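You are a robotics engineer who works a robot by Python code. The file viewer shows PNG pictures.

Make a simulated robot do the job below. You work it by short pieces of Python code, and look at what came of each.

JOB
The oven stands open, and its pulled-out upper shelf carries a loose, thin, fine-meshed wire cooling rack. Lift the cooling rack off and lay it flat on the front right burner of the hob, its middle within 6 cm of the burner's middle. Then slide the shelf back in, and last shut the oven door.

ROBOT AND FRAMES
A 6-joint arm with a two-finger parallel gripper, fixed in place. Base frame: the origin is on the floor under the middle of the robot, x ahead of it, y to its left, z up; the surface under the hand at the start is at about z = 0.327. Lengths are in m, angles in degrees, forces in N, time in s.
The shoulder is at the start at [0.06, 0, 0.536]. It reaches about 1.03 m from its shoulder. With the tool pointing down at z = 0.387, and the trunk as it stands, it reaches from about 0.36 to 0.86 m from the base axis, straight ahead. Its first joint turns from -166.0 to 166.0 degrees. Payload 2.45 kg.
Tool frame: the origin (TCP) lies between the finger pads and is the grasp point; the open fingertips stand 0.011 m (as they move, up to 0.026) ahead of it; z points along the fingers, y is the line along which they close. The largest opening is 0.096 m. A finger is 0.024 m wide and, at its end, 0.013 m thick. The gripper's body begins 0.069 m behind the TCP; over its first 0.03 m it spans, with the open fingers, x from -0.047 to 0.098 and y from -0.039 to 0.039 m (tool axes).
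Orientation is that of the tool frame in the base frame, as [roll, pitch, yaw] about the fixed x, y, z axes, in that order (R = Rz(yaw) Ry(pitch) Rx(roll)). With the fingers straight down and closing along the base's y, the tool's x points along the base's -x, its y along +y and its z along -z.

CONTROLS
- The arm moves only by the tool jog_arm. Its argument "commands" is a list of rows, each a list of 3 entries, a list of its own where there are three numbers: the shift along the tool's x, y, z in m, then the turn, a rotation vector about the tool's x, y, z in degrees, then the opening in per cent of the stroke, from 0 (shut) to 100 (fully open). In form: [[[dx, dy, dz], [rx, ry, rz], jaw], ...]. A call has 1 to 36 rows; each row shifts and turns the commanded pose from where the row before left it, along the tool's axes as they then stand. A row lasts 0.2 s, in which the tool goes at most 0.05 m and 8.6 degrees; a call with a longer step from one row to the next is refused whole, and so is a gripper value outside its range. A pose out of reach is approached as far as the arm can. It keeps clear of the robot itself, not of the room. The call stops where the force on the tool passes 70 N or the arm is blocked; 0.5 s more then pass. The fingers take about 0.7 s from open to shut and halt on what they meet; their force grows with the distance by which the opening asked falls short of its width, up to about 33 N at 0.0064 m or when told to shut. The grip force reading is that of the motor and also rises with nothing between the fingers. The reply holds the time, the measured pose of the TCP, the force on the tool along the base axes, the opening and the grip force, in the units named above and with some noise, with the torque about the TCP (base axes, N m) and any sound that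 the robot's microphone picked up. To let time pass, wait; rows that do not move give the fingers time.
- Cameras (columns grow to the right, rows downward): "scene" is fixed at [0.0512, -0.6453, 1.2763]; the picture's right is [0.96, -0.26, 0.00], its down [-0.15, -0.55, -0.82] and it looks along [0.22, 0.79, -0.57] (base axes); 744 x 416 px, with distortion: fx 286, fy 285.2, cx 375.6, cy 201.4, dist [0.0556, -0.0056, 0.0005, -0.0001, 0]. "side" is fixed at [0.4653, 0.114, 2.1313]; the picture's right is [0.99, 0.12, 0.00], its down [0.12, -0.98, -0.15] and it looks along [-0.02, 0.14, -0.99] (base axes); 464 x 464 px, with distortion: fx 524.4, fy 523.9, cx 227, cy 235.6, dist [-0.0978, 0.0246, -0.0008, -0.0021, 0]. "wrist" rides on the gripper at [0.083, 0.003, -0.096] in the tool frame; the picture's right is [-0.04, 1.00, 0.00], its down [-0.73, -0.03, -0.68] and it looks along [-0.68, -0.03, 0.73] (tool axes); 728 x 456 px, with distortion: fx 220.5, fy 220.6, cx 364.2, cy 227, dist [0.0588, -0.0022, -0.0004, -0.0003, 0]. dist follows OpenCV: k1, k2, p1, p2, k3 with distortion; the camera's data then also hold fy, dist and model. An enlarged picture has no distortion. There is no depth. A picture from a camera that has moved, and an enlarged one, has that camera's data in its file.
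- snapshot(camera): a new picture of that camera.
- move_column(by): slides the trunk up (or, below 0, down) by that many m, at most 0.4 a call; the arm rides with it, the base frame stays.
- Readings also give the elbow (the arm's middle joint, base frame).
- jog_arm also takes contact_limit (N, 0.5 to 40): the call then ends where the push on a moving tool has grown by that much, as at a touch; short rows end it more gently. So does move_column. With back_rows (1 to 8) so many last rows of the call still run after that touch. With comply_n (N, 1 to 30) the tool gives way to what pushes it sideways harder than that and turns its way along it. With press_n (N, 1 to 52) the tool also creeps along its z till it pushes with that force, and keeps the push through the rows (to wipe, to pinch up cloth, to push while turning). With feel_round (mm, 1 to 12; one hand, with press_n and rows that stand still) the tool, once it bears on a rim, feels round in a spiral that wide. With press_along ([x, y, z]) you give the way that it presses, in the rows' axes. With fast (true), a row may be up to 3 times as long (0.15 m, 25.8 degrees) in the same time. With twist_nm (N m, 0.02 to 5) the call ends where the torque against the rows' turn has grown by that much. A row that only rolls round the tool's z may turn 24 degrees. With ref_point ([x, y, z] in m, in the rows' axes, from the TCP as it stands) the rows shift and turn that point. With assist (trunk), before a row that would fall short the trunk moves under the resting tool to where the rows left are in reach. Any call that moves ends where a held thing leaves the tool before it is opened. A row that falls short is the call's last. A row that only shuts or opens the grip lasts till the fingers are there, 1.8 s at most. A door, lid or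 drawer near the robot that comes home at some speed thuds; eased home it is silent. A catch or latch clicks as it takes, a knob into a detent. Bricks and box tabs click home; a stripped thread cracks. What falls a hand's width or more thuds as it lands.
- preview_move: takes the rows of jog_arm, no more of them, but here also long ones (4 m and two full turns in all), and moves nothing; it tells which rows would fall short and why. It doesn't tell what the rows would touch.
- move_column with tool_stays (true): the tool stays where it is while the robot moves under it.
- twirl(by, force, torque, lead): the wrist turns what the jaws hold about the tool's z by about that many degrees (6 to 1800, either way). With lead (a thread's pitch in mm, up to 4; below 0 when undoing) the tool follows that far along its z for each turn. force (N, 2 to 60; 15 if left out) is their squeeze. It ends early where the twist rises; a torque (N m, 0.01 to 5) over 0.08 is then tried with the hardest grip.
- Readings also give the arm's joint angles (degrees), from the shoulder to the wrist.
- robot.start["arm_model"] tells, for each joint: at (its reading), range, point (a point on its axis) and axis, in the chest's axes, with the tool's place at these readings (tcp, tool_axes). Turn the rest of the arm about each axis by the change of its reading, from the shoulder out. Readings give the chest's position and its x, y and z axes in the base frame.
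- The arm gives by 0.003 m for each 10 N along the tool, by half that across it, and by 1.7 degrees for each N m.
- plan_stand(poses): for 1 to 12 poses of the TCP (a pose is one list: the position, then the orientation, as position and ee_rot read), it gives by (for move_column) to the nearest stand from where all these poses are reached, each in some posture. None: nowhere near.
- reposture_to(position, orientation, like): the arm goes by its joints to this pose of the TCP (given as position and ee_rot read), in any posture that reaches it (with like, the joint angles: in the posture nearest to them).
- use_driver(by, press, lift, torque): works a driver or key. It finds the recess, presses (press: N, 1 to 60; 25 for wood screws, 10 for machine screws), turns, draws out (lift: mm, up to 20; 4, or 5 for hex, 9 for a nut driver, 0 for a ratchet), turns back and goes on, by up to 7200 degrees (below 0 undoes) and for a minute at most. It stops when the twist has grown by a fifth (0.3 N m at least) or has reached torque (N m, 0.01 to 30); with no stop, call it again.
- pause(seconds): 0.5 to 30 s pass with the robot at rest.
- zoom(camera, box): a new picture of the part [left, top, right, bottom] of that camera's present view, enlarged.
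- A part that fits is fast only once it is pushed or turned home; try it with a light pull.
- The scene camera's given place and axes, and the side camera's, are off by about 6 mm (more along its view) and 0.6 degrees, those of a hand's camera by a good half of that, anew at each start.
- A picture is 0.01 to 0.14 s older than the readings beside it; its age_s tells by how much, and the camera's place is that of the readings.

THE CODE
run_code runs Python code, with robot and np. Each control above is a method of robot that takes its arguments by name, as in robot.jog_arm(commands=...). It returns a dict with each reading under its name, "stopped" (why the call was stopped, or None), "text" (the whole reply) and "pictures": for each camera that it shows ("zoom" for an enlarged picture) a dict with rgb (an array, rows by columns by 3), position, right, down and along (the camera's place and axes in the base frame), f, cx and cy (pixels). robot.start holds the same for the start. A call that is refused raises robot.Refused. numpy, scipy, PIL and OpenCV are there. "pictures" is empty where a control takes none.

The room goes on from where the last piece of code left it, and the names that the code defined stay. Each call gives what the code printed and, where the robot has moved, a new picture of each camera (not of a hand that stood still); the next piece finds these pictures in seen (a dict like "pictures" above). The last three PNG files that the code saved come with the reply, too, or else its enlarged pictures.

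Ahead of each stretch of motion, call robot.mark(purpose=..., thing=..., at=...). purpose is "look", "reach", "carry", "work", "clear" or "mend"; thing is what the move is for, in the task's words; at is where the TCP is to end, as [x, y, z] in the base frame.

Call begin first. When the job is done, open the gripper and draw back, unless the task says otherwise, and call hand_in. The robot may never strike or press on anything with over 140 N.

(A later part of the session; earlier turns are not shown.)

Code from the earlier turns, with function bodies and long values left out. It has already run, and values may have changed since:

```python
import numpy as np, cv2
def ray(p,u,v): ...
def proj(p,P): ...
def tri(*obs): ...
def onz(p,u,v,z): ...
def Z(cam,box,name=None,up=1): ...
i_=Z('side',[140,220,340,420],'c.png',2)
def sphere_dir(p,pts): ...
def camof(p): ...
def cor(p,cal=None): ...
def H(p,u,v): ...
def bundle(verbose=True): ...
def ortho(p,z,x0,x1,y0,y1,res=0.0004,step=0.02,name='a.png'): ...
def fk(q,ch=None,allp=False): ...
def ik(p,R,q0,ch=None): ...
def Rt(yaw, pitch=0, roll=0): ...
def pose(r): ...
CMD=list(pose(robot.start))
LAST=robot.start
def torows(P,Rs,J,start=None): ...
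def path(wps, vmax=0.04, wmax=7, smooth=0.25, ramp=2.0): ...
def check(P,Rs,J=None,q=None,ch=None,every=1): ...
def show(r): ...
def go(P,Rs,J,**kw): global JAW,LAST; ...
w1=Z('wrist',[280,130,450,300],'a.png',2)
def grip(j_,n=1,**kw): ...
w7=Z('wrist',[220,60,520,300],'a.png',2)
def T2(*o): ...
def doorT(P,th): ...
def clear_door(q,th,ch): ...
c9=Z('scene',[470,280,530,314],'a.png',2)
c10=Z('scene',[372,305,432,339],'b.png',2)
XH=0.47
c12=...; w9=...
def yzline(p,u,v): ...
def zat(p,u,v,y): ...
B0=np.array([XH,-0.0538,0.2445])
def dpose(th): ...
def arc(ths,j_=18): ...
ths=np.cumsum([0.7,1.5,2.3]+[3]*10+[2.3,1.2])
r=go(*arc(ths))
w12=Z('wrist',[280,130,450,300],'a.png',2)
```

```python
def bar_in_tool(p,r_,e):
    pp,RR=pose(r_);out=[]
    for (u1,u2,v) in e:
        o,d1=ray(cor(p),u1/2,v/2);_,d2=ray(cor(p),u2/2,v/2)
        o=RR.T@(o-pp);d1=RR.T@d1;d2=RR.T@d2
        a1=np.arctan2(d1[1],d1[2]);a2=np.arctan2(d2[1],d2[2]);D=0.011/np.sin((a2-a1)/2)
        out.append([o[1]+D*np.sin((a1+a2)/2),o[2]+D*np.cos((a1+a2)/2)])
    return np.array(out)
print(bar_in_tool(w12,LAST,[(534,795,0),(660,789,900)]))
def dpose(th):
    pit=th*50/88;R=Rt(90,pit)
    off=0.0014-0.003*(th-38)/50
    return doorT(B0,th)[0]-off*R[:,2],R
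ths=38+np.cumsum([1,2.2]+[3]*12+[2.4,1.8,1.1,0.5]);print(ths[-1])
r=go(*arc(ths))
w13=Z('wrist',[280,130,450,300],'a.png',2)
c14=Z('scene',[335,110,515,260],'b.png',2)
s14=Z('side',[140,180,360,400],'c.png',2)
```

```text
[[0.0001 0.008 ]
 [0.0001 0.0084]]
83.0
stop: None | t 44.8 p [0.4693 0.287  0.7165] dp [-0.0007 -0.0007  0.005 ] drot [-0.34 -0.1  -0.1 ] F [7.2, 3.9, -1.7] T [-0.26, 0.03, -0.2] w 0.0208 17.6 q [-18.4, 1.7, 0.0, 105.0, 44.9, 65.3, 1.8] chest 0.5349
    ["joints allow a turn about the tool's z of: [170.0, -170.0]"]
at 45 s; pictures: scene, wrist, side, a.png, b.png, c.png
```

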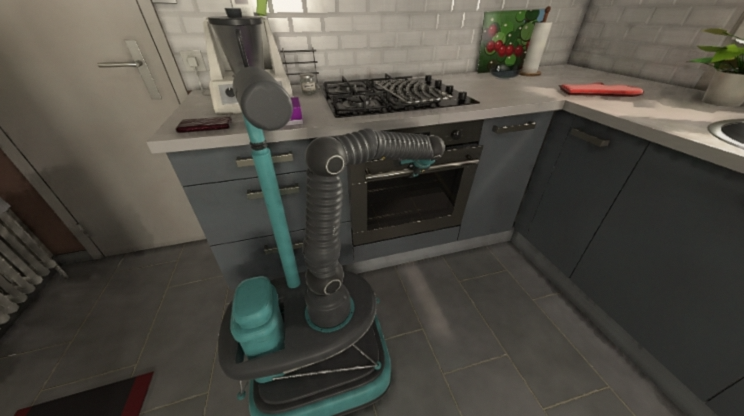

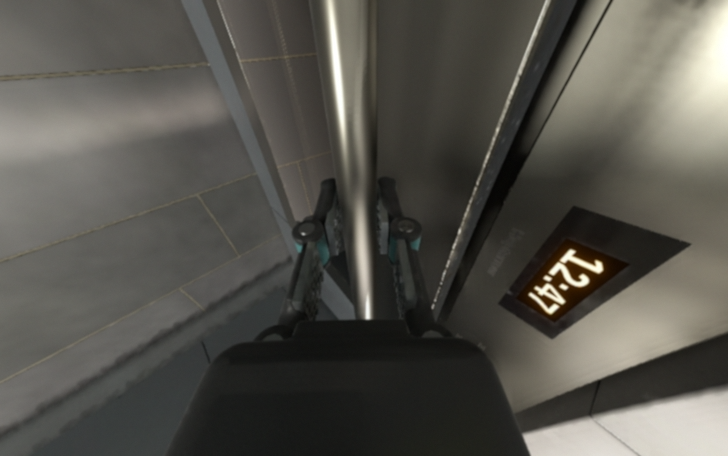

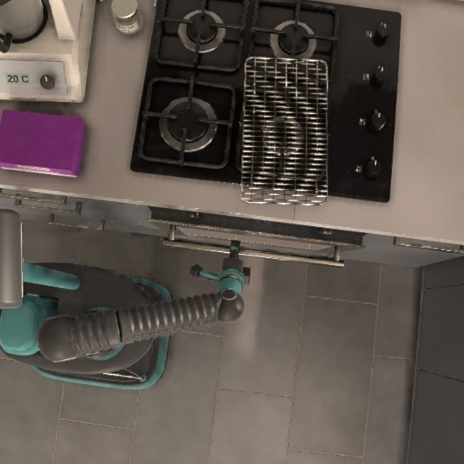

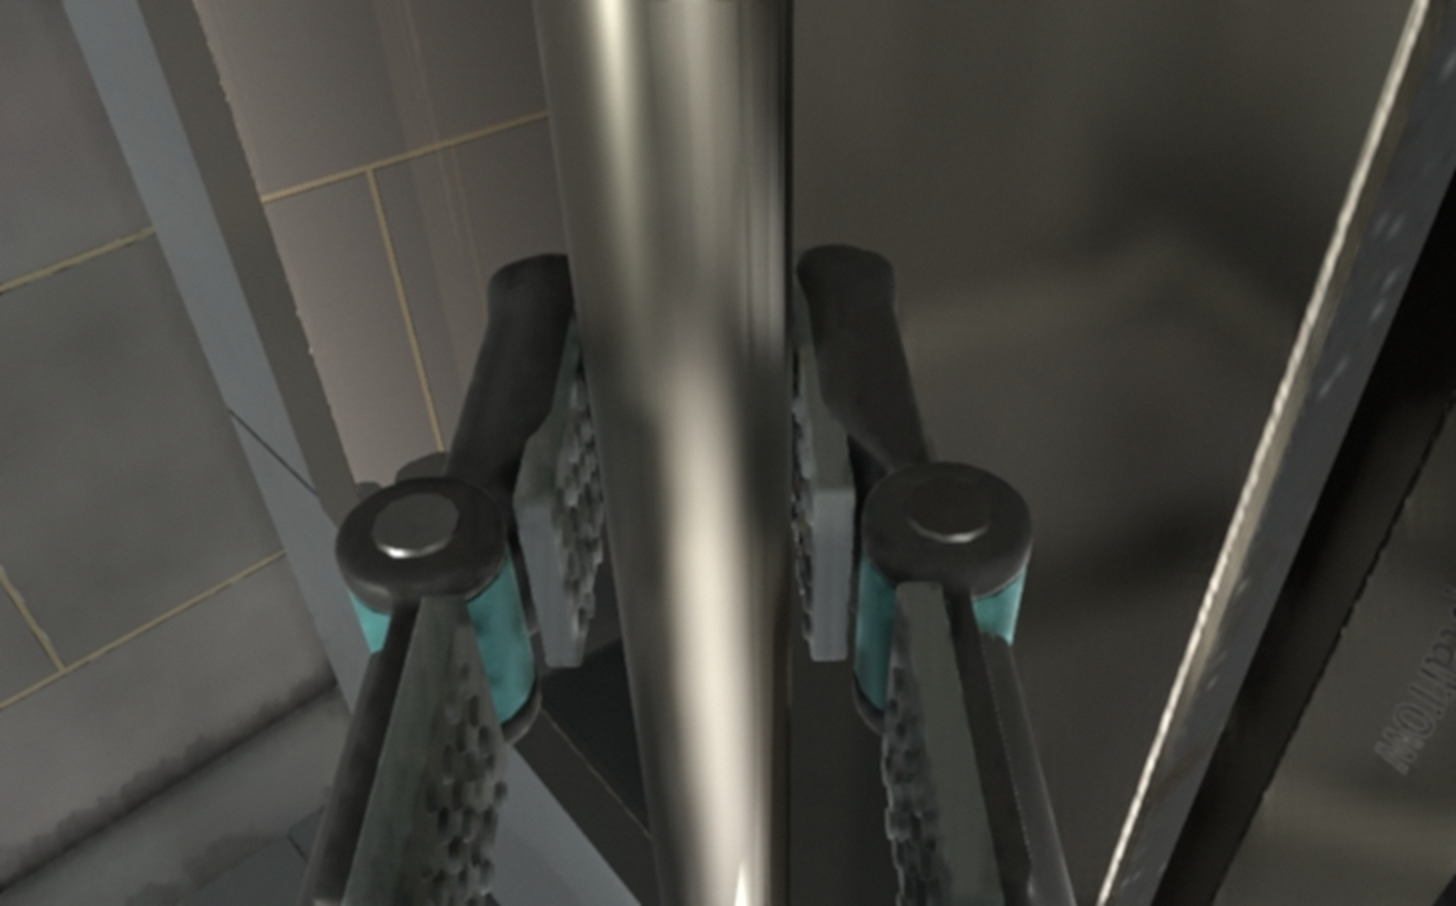

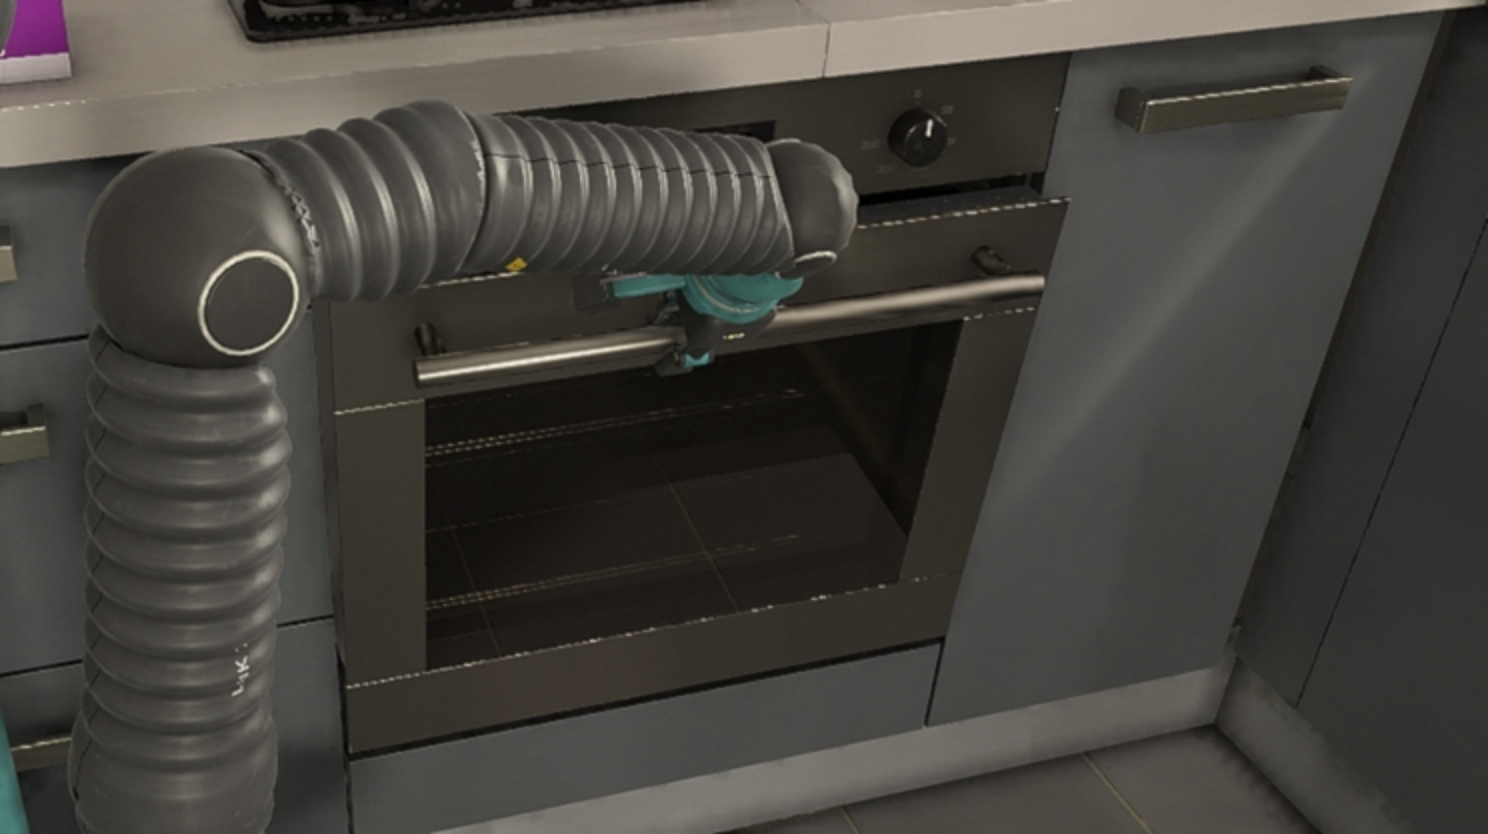

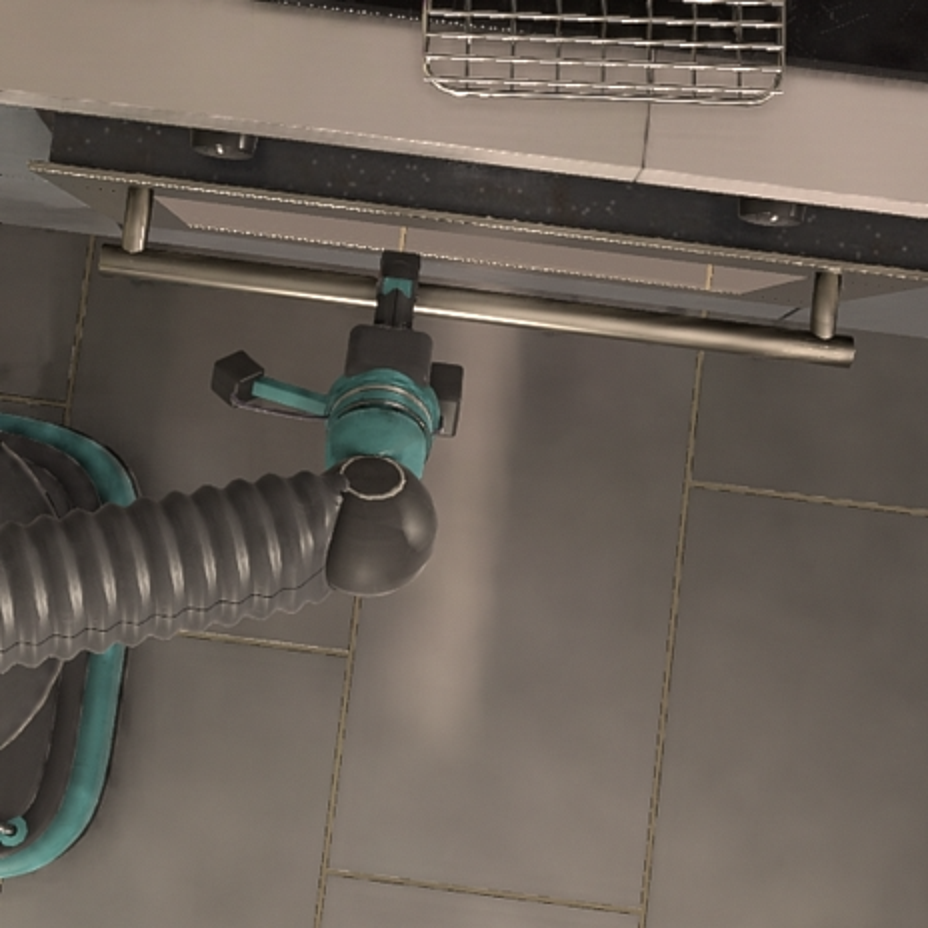

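```python
bt=bar_in_tool(w13,LAST,[(537,794,0),(662,789,900)]).mean(0);pp,RR=pose(LAST);Bn=pp+RR@[0,*bt];print(bt,Bn)
print('door top',onz(cor(s14),30/2,166/2,0.756))
dth=np.cumsum([0.6]*5+[0.35]*8)
P=[CMD[0]+doorT(Bn,t)[0]-Bn for t in dth]
r=go(P,[CMD[1]]*len(P),[18]*len(P),contact_limit=14)
w14=Z('wrist',[280,60,700,400],'a.png',2)
c15=Z('scene',[335,110,515,260],'b.png',2)
s15=Z('side',[140,180,360,400],'c.png',2)
```

```text
[-0.0001  0.0093] [0.4693 0.2932 0.7095]
door top [0.2262 0.3385 0.756 ]
stop: stopped in row 13: the force on the tool changed by as much as was asked; the commanded pose now lies on the row's line, as far along as the tool got | t 48.0 p [0.4697 0.3219 0.7224] dp [0. 0. 0.] drot [0. 0. 0.] F [8.6, -1.4, -11.1] T [0.08, -0.07, -0.06] w 0.0214 17.4 q [-22.7, 3.1, 0.0, 102.3, 44.2, 63.4, 6.1] chest 0.5348
    ["joints allow a turn about the tool's z of: [160.0, -170.0]", 'heard: click', "stopped in row 13: the force on the tool changed by as much as was asked; the commanded pose now lies on the row's line, as far along as the tool got"]
at 48 s; pictures: scene, wrist, side, a.png, b.png, c.png
```

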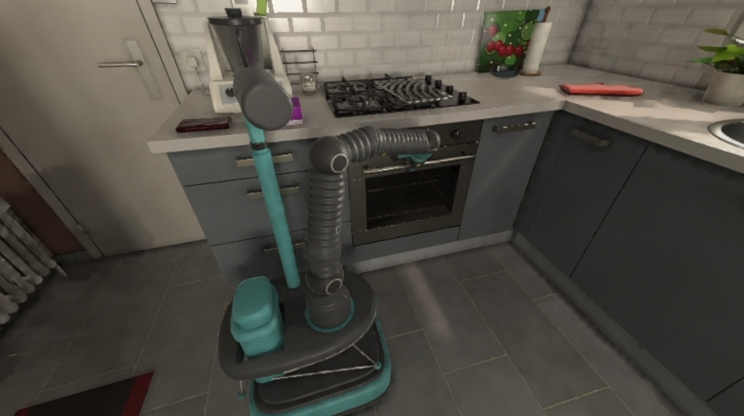

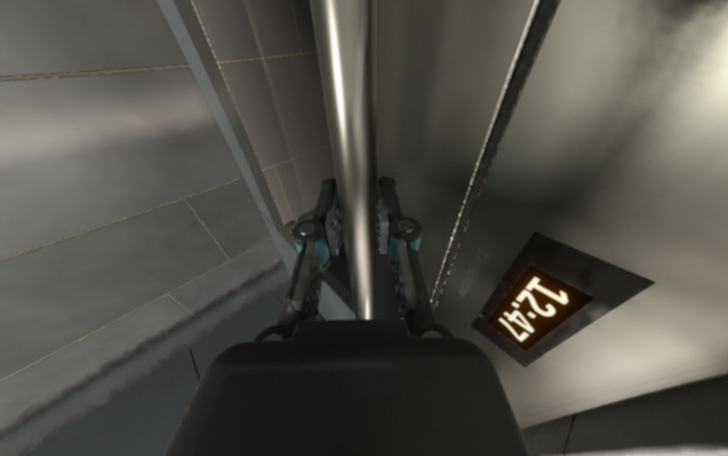

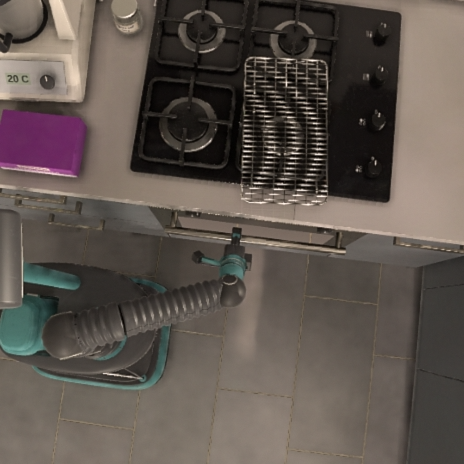

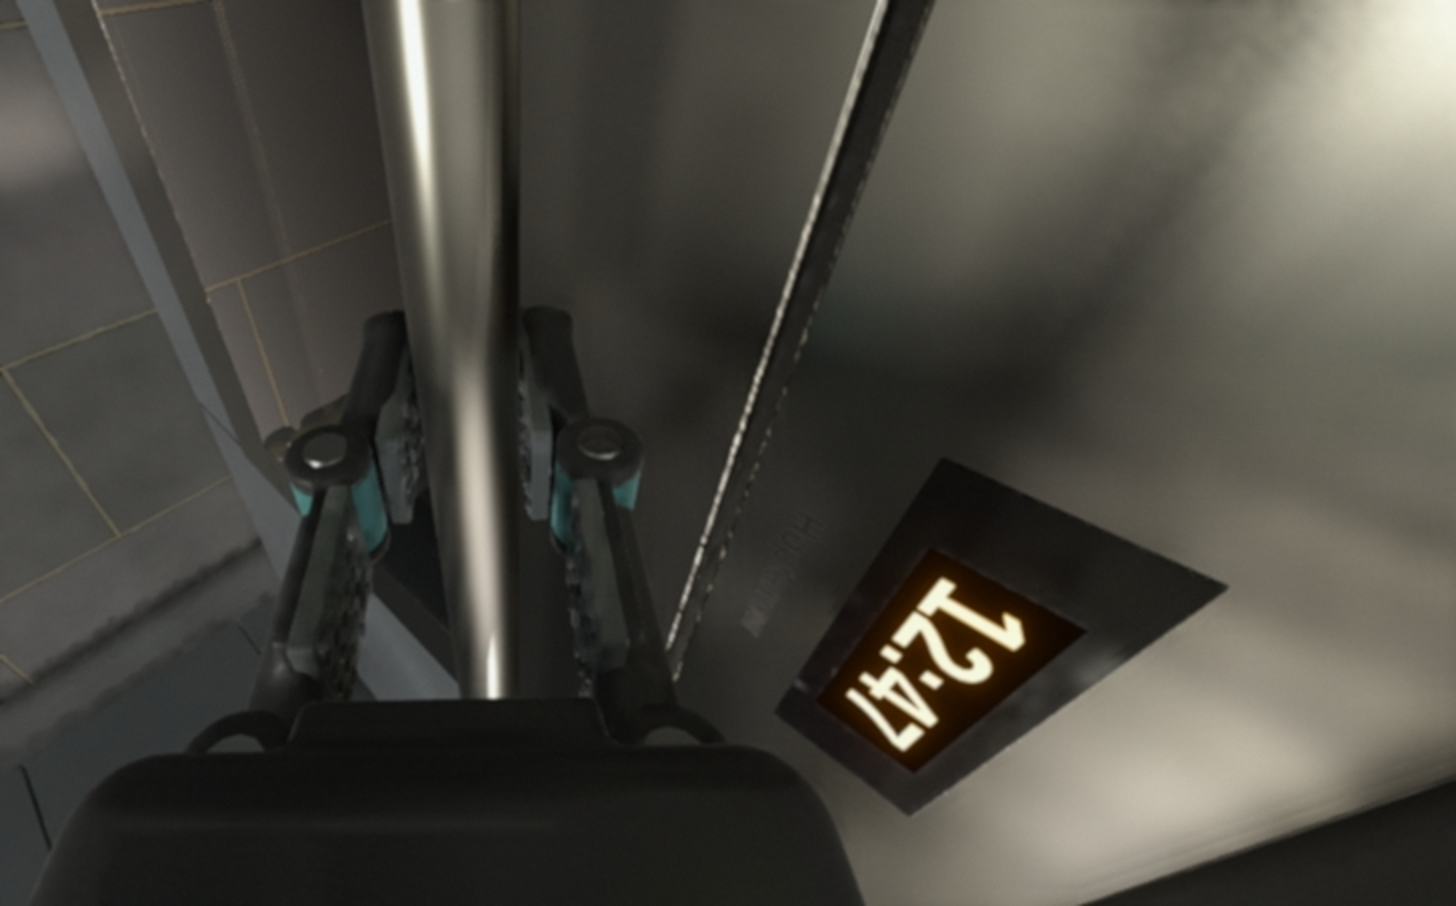

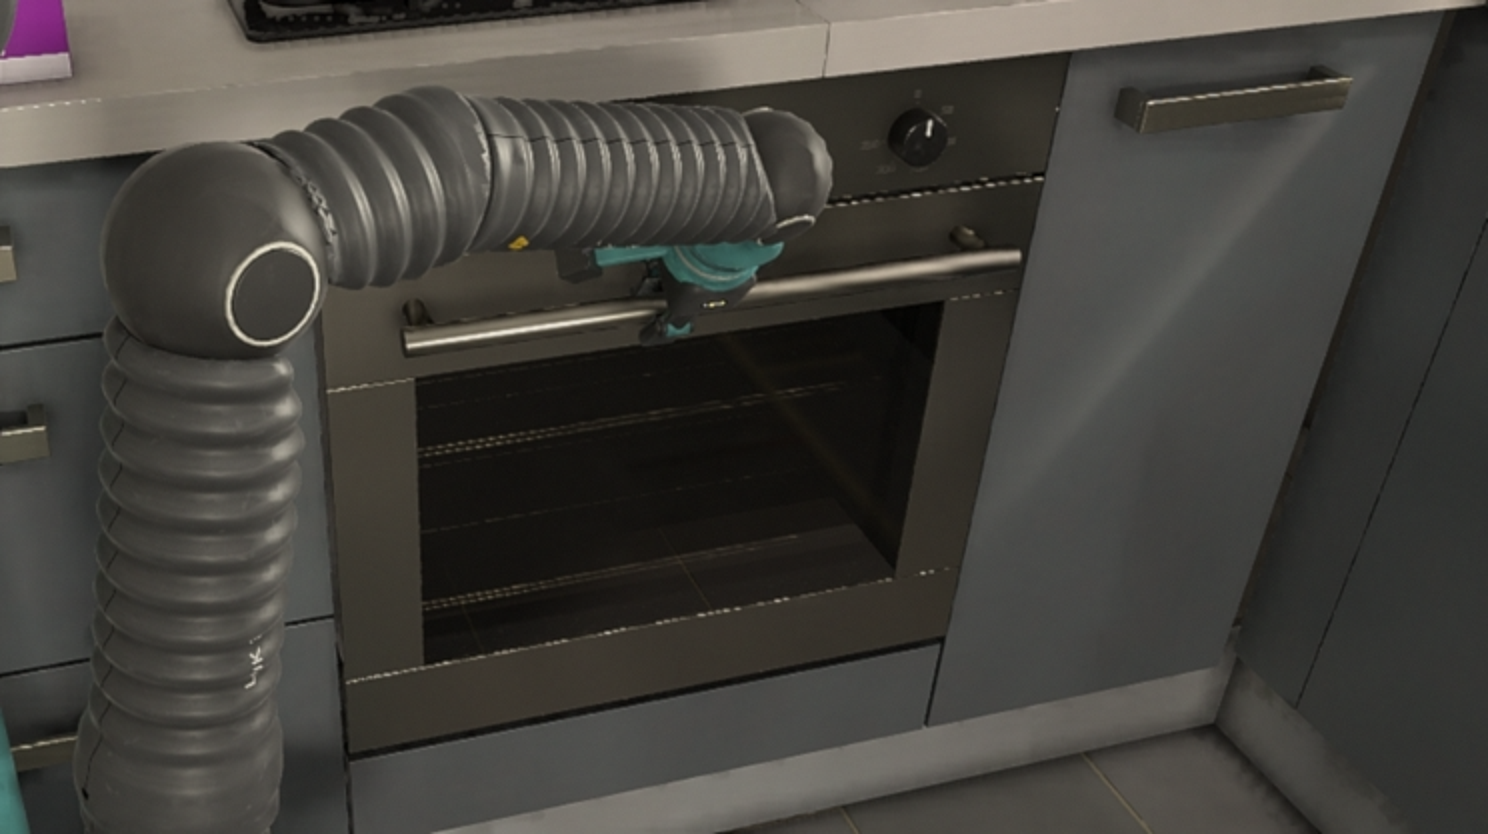

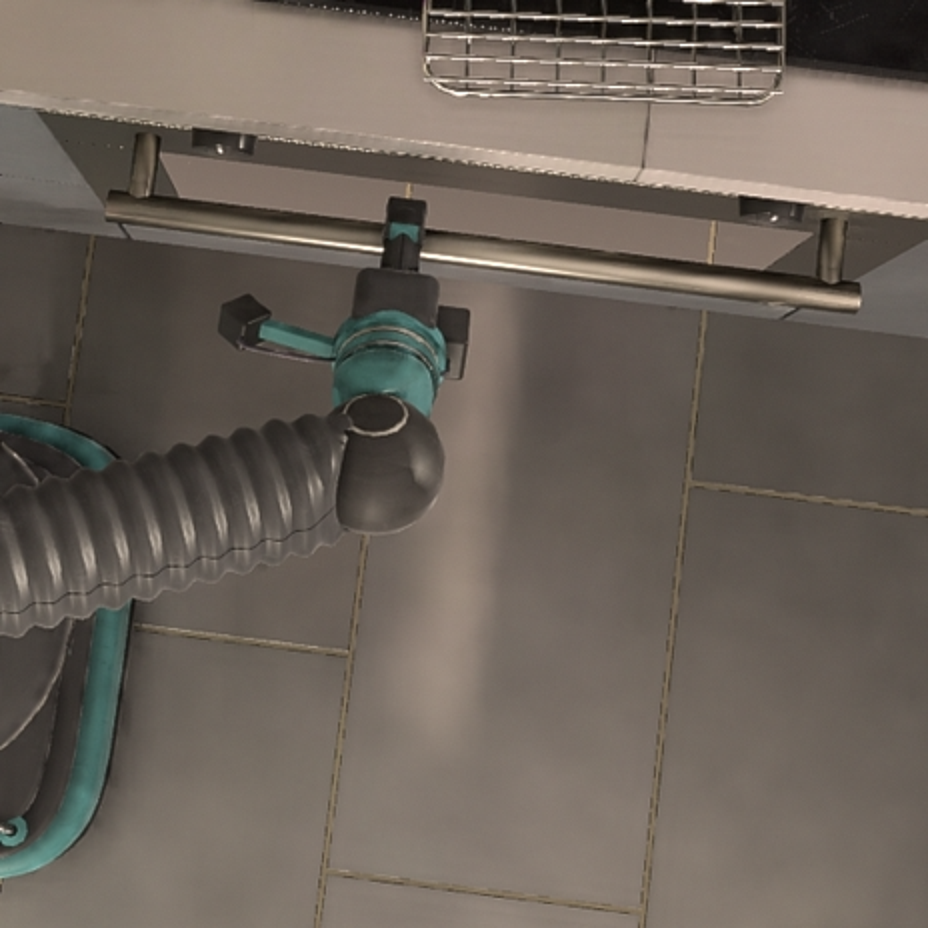

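```python
p0,R0=CMD[0].copy(),CMD[1].copy()
end=p0-0.07*R0[:,2]+[0,-0.11,0.03]
robot.mark(purpose='clear',thing='oven door',at=end.tolist())
r=grip(38)
if np.linalg.norm(r['wrist_force'])<4:
    r=go(*path([(p0-0.07*R0[:,2],R0,38),(end,R0,100)],vmax=0.03,ramp=2))
c16=Z('scene',[335,110,515,260],'a.png',2)
c17=Z('scene',[350,60,480,133],'b.png',2)
s16=Z('side',[140,20,400,280],'c.png',2)
```

```text
stop: None | t 49.1 p [0.4684 0.3208 0.723 ] dp [-0.0013 -0.0011  0.0006] drot [ 0.   0.1 -0. ] F [0.4, 0.3, -0.3] T [0.05, 0.01, -0.01] w 0.0368 0.0 q [-22.7, 3.1, 0.0, 102.2, 44.2, 63.5, 6.2] chest 0.535
    ['mean force: [3.42, 1.17, -4.79]', "joints allow a turn about the tool's z of: [160.0, -170.0]"]
stop: None | t 51.4 p [0.4687 0.1641 0.8035] dp [-0.001  -0.0006 -0.0006] drot [ 0.4 -0.2 -0.2] F [-0.2, 0.2, 0.0] T [0.0, -0.03, -0.02] w 0.0958 0.1 q [-1.8, -2.5, 0.0, 96.6, 42.9, 85.4, -1.4] chest 0.5349
    ["joints allow a turn about the tool's z of: [170.0, -170.0]"]
at 51 s; pictures: scene, wrist, side, a.png, b.png, c.png
```

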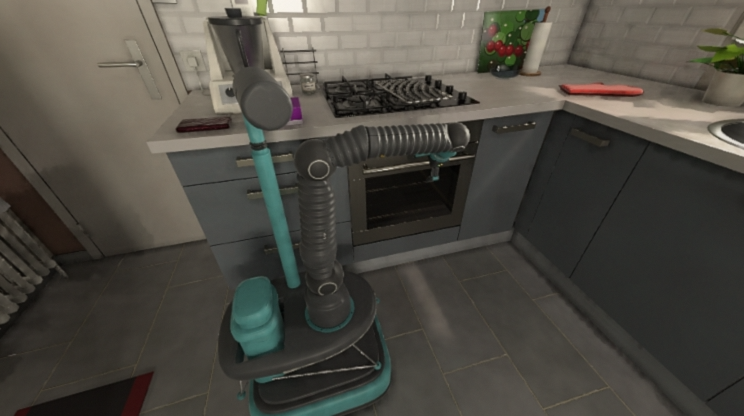

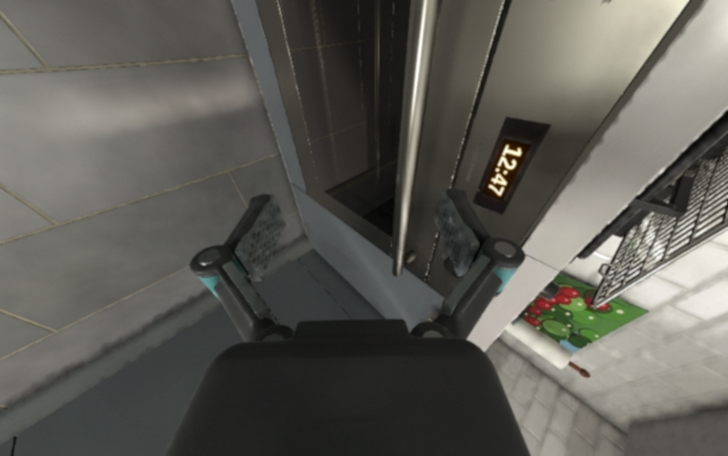

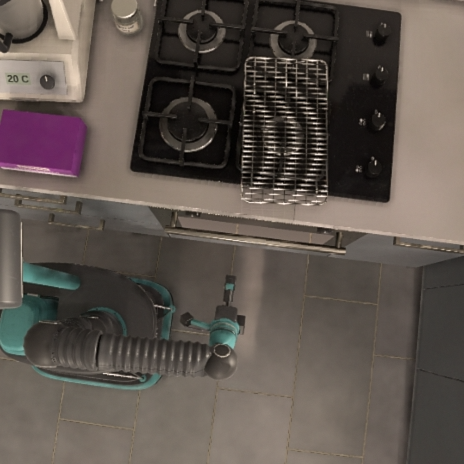

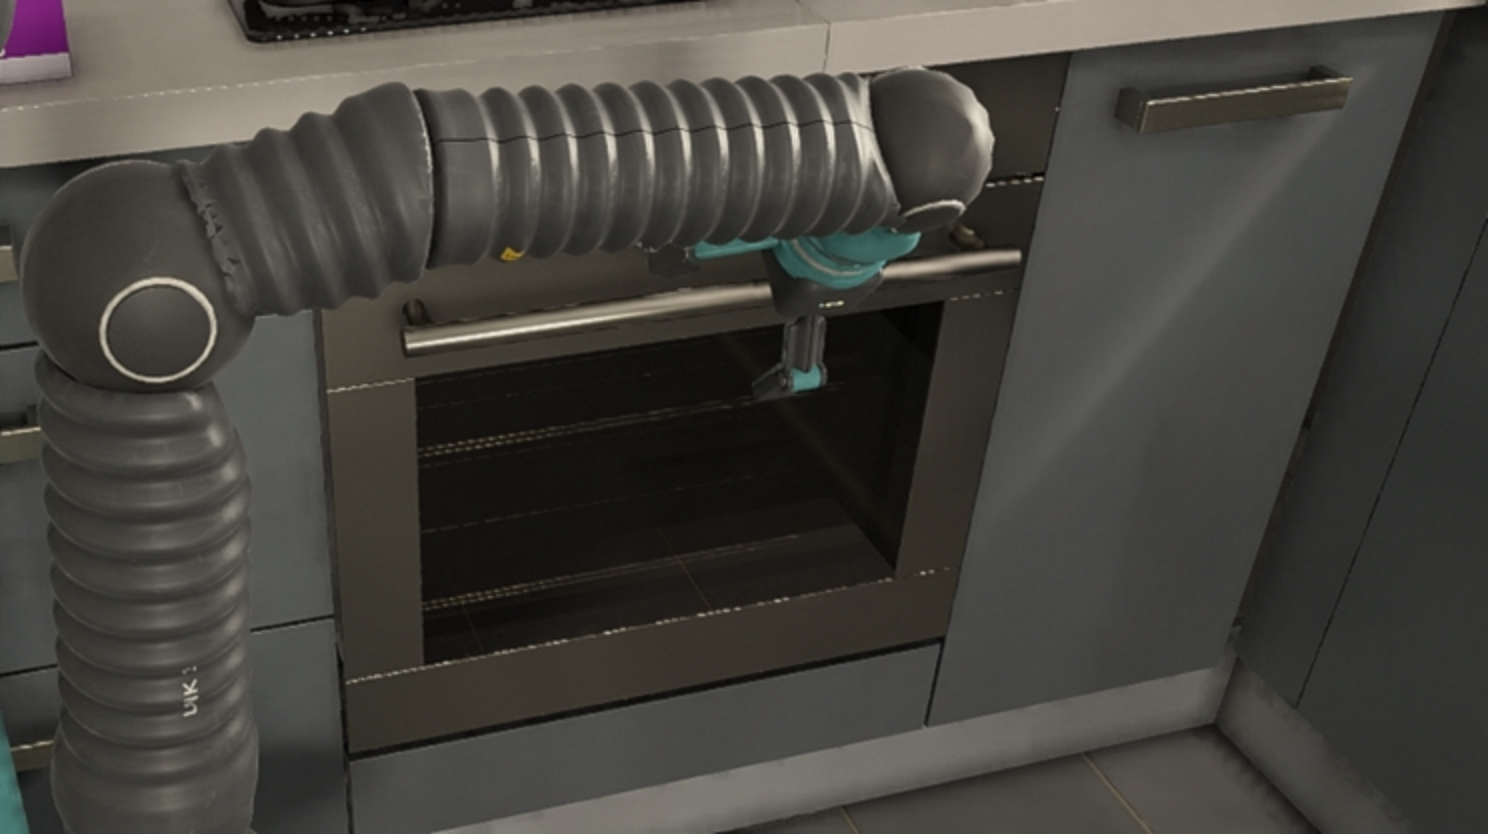

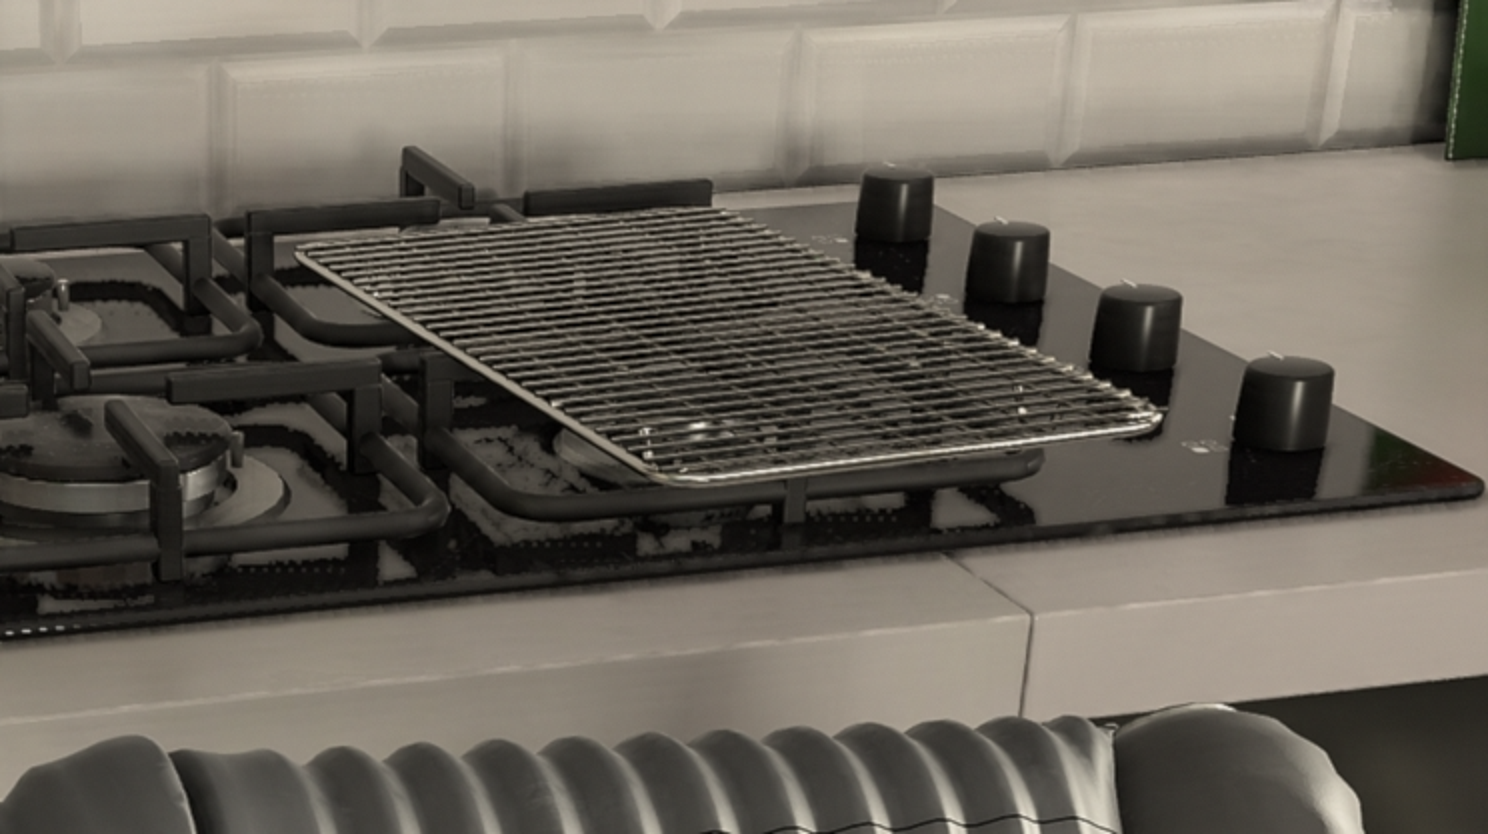

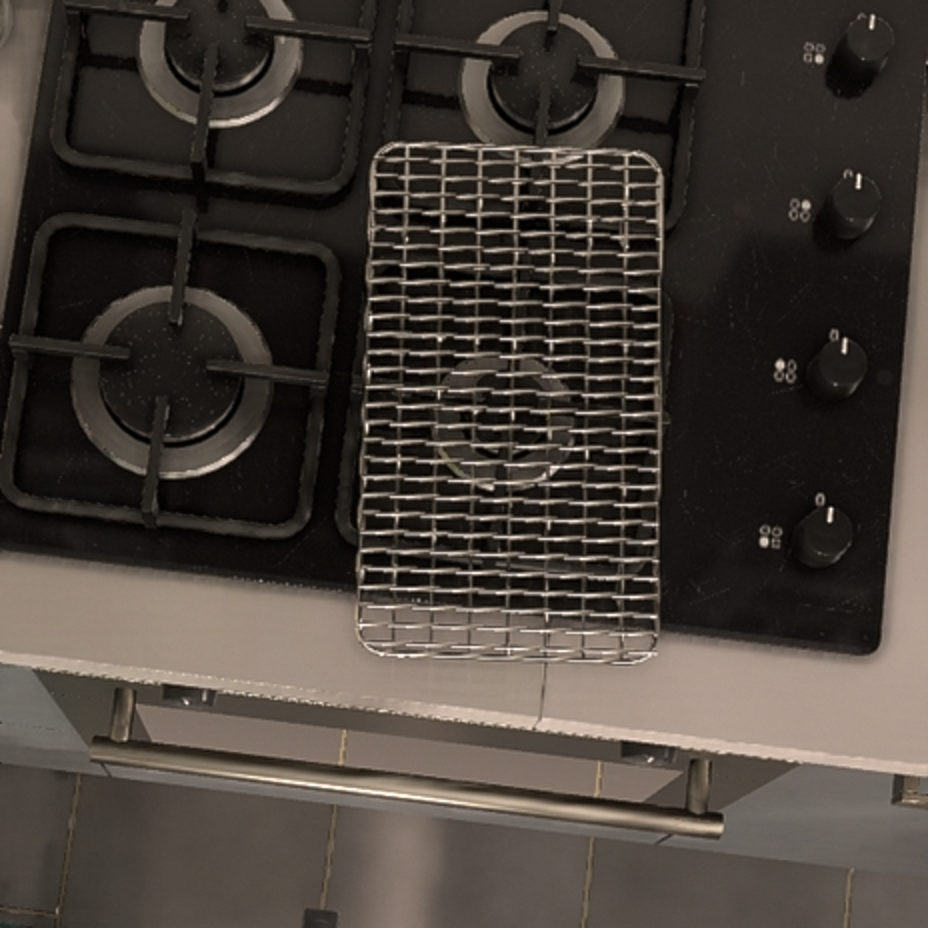

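Request:
hand_in()

```text
Handed in.
```

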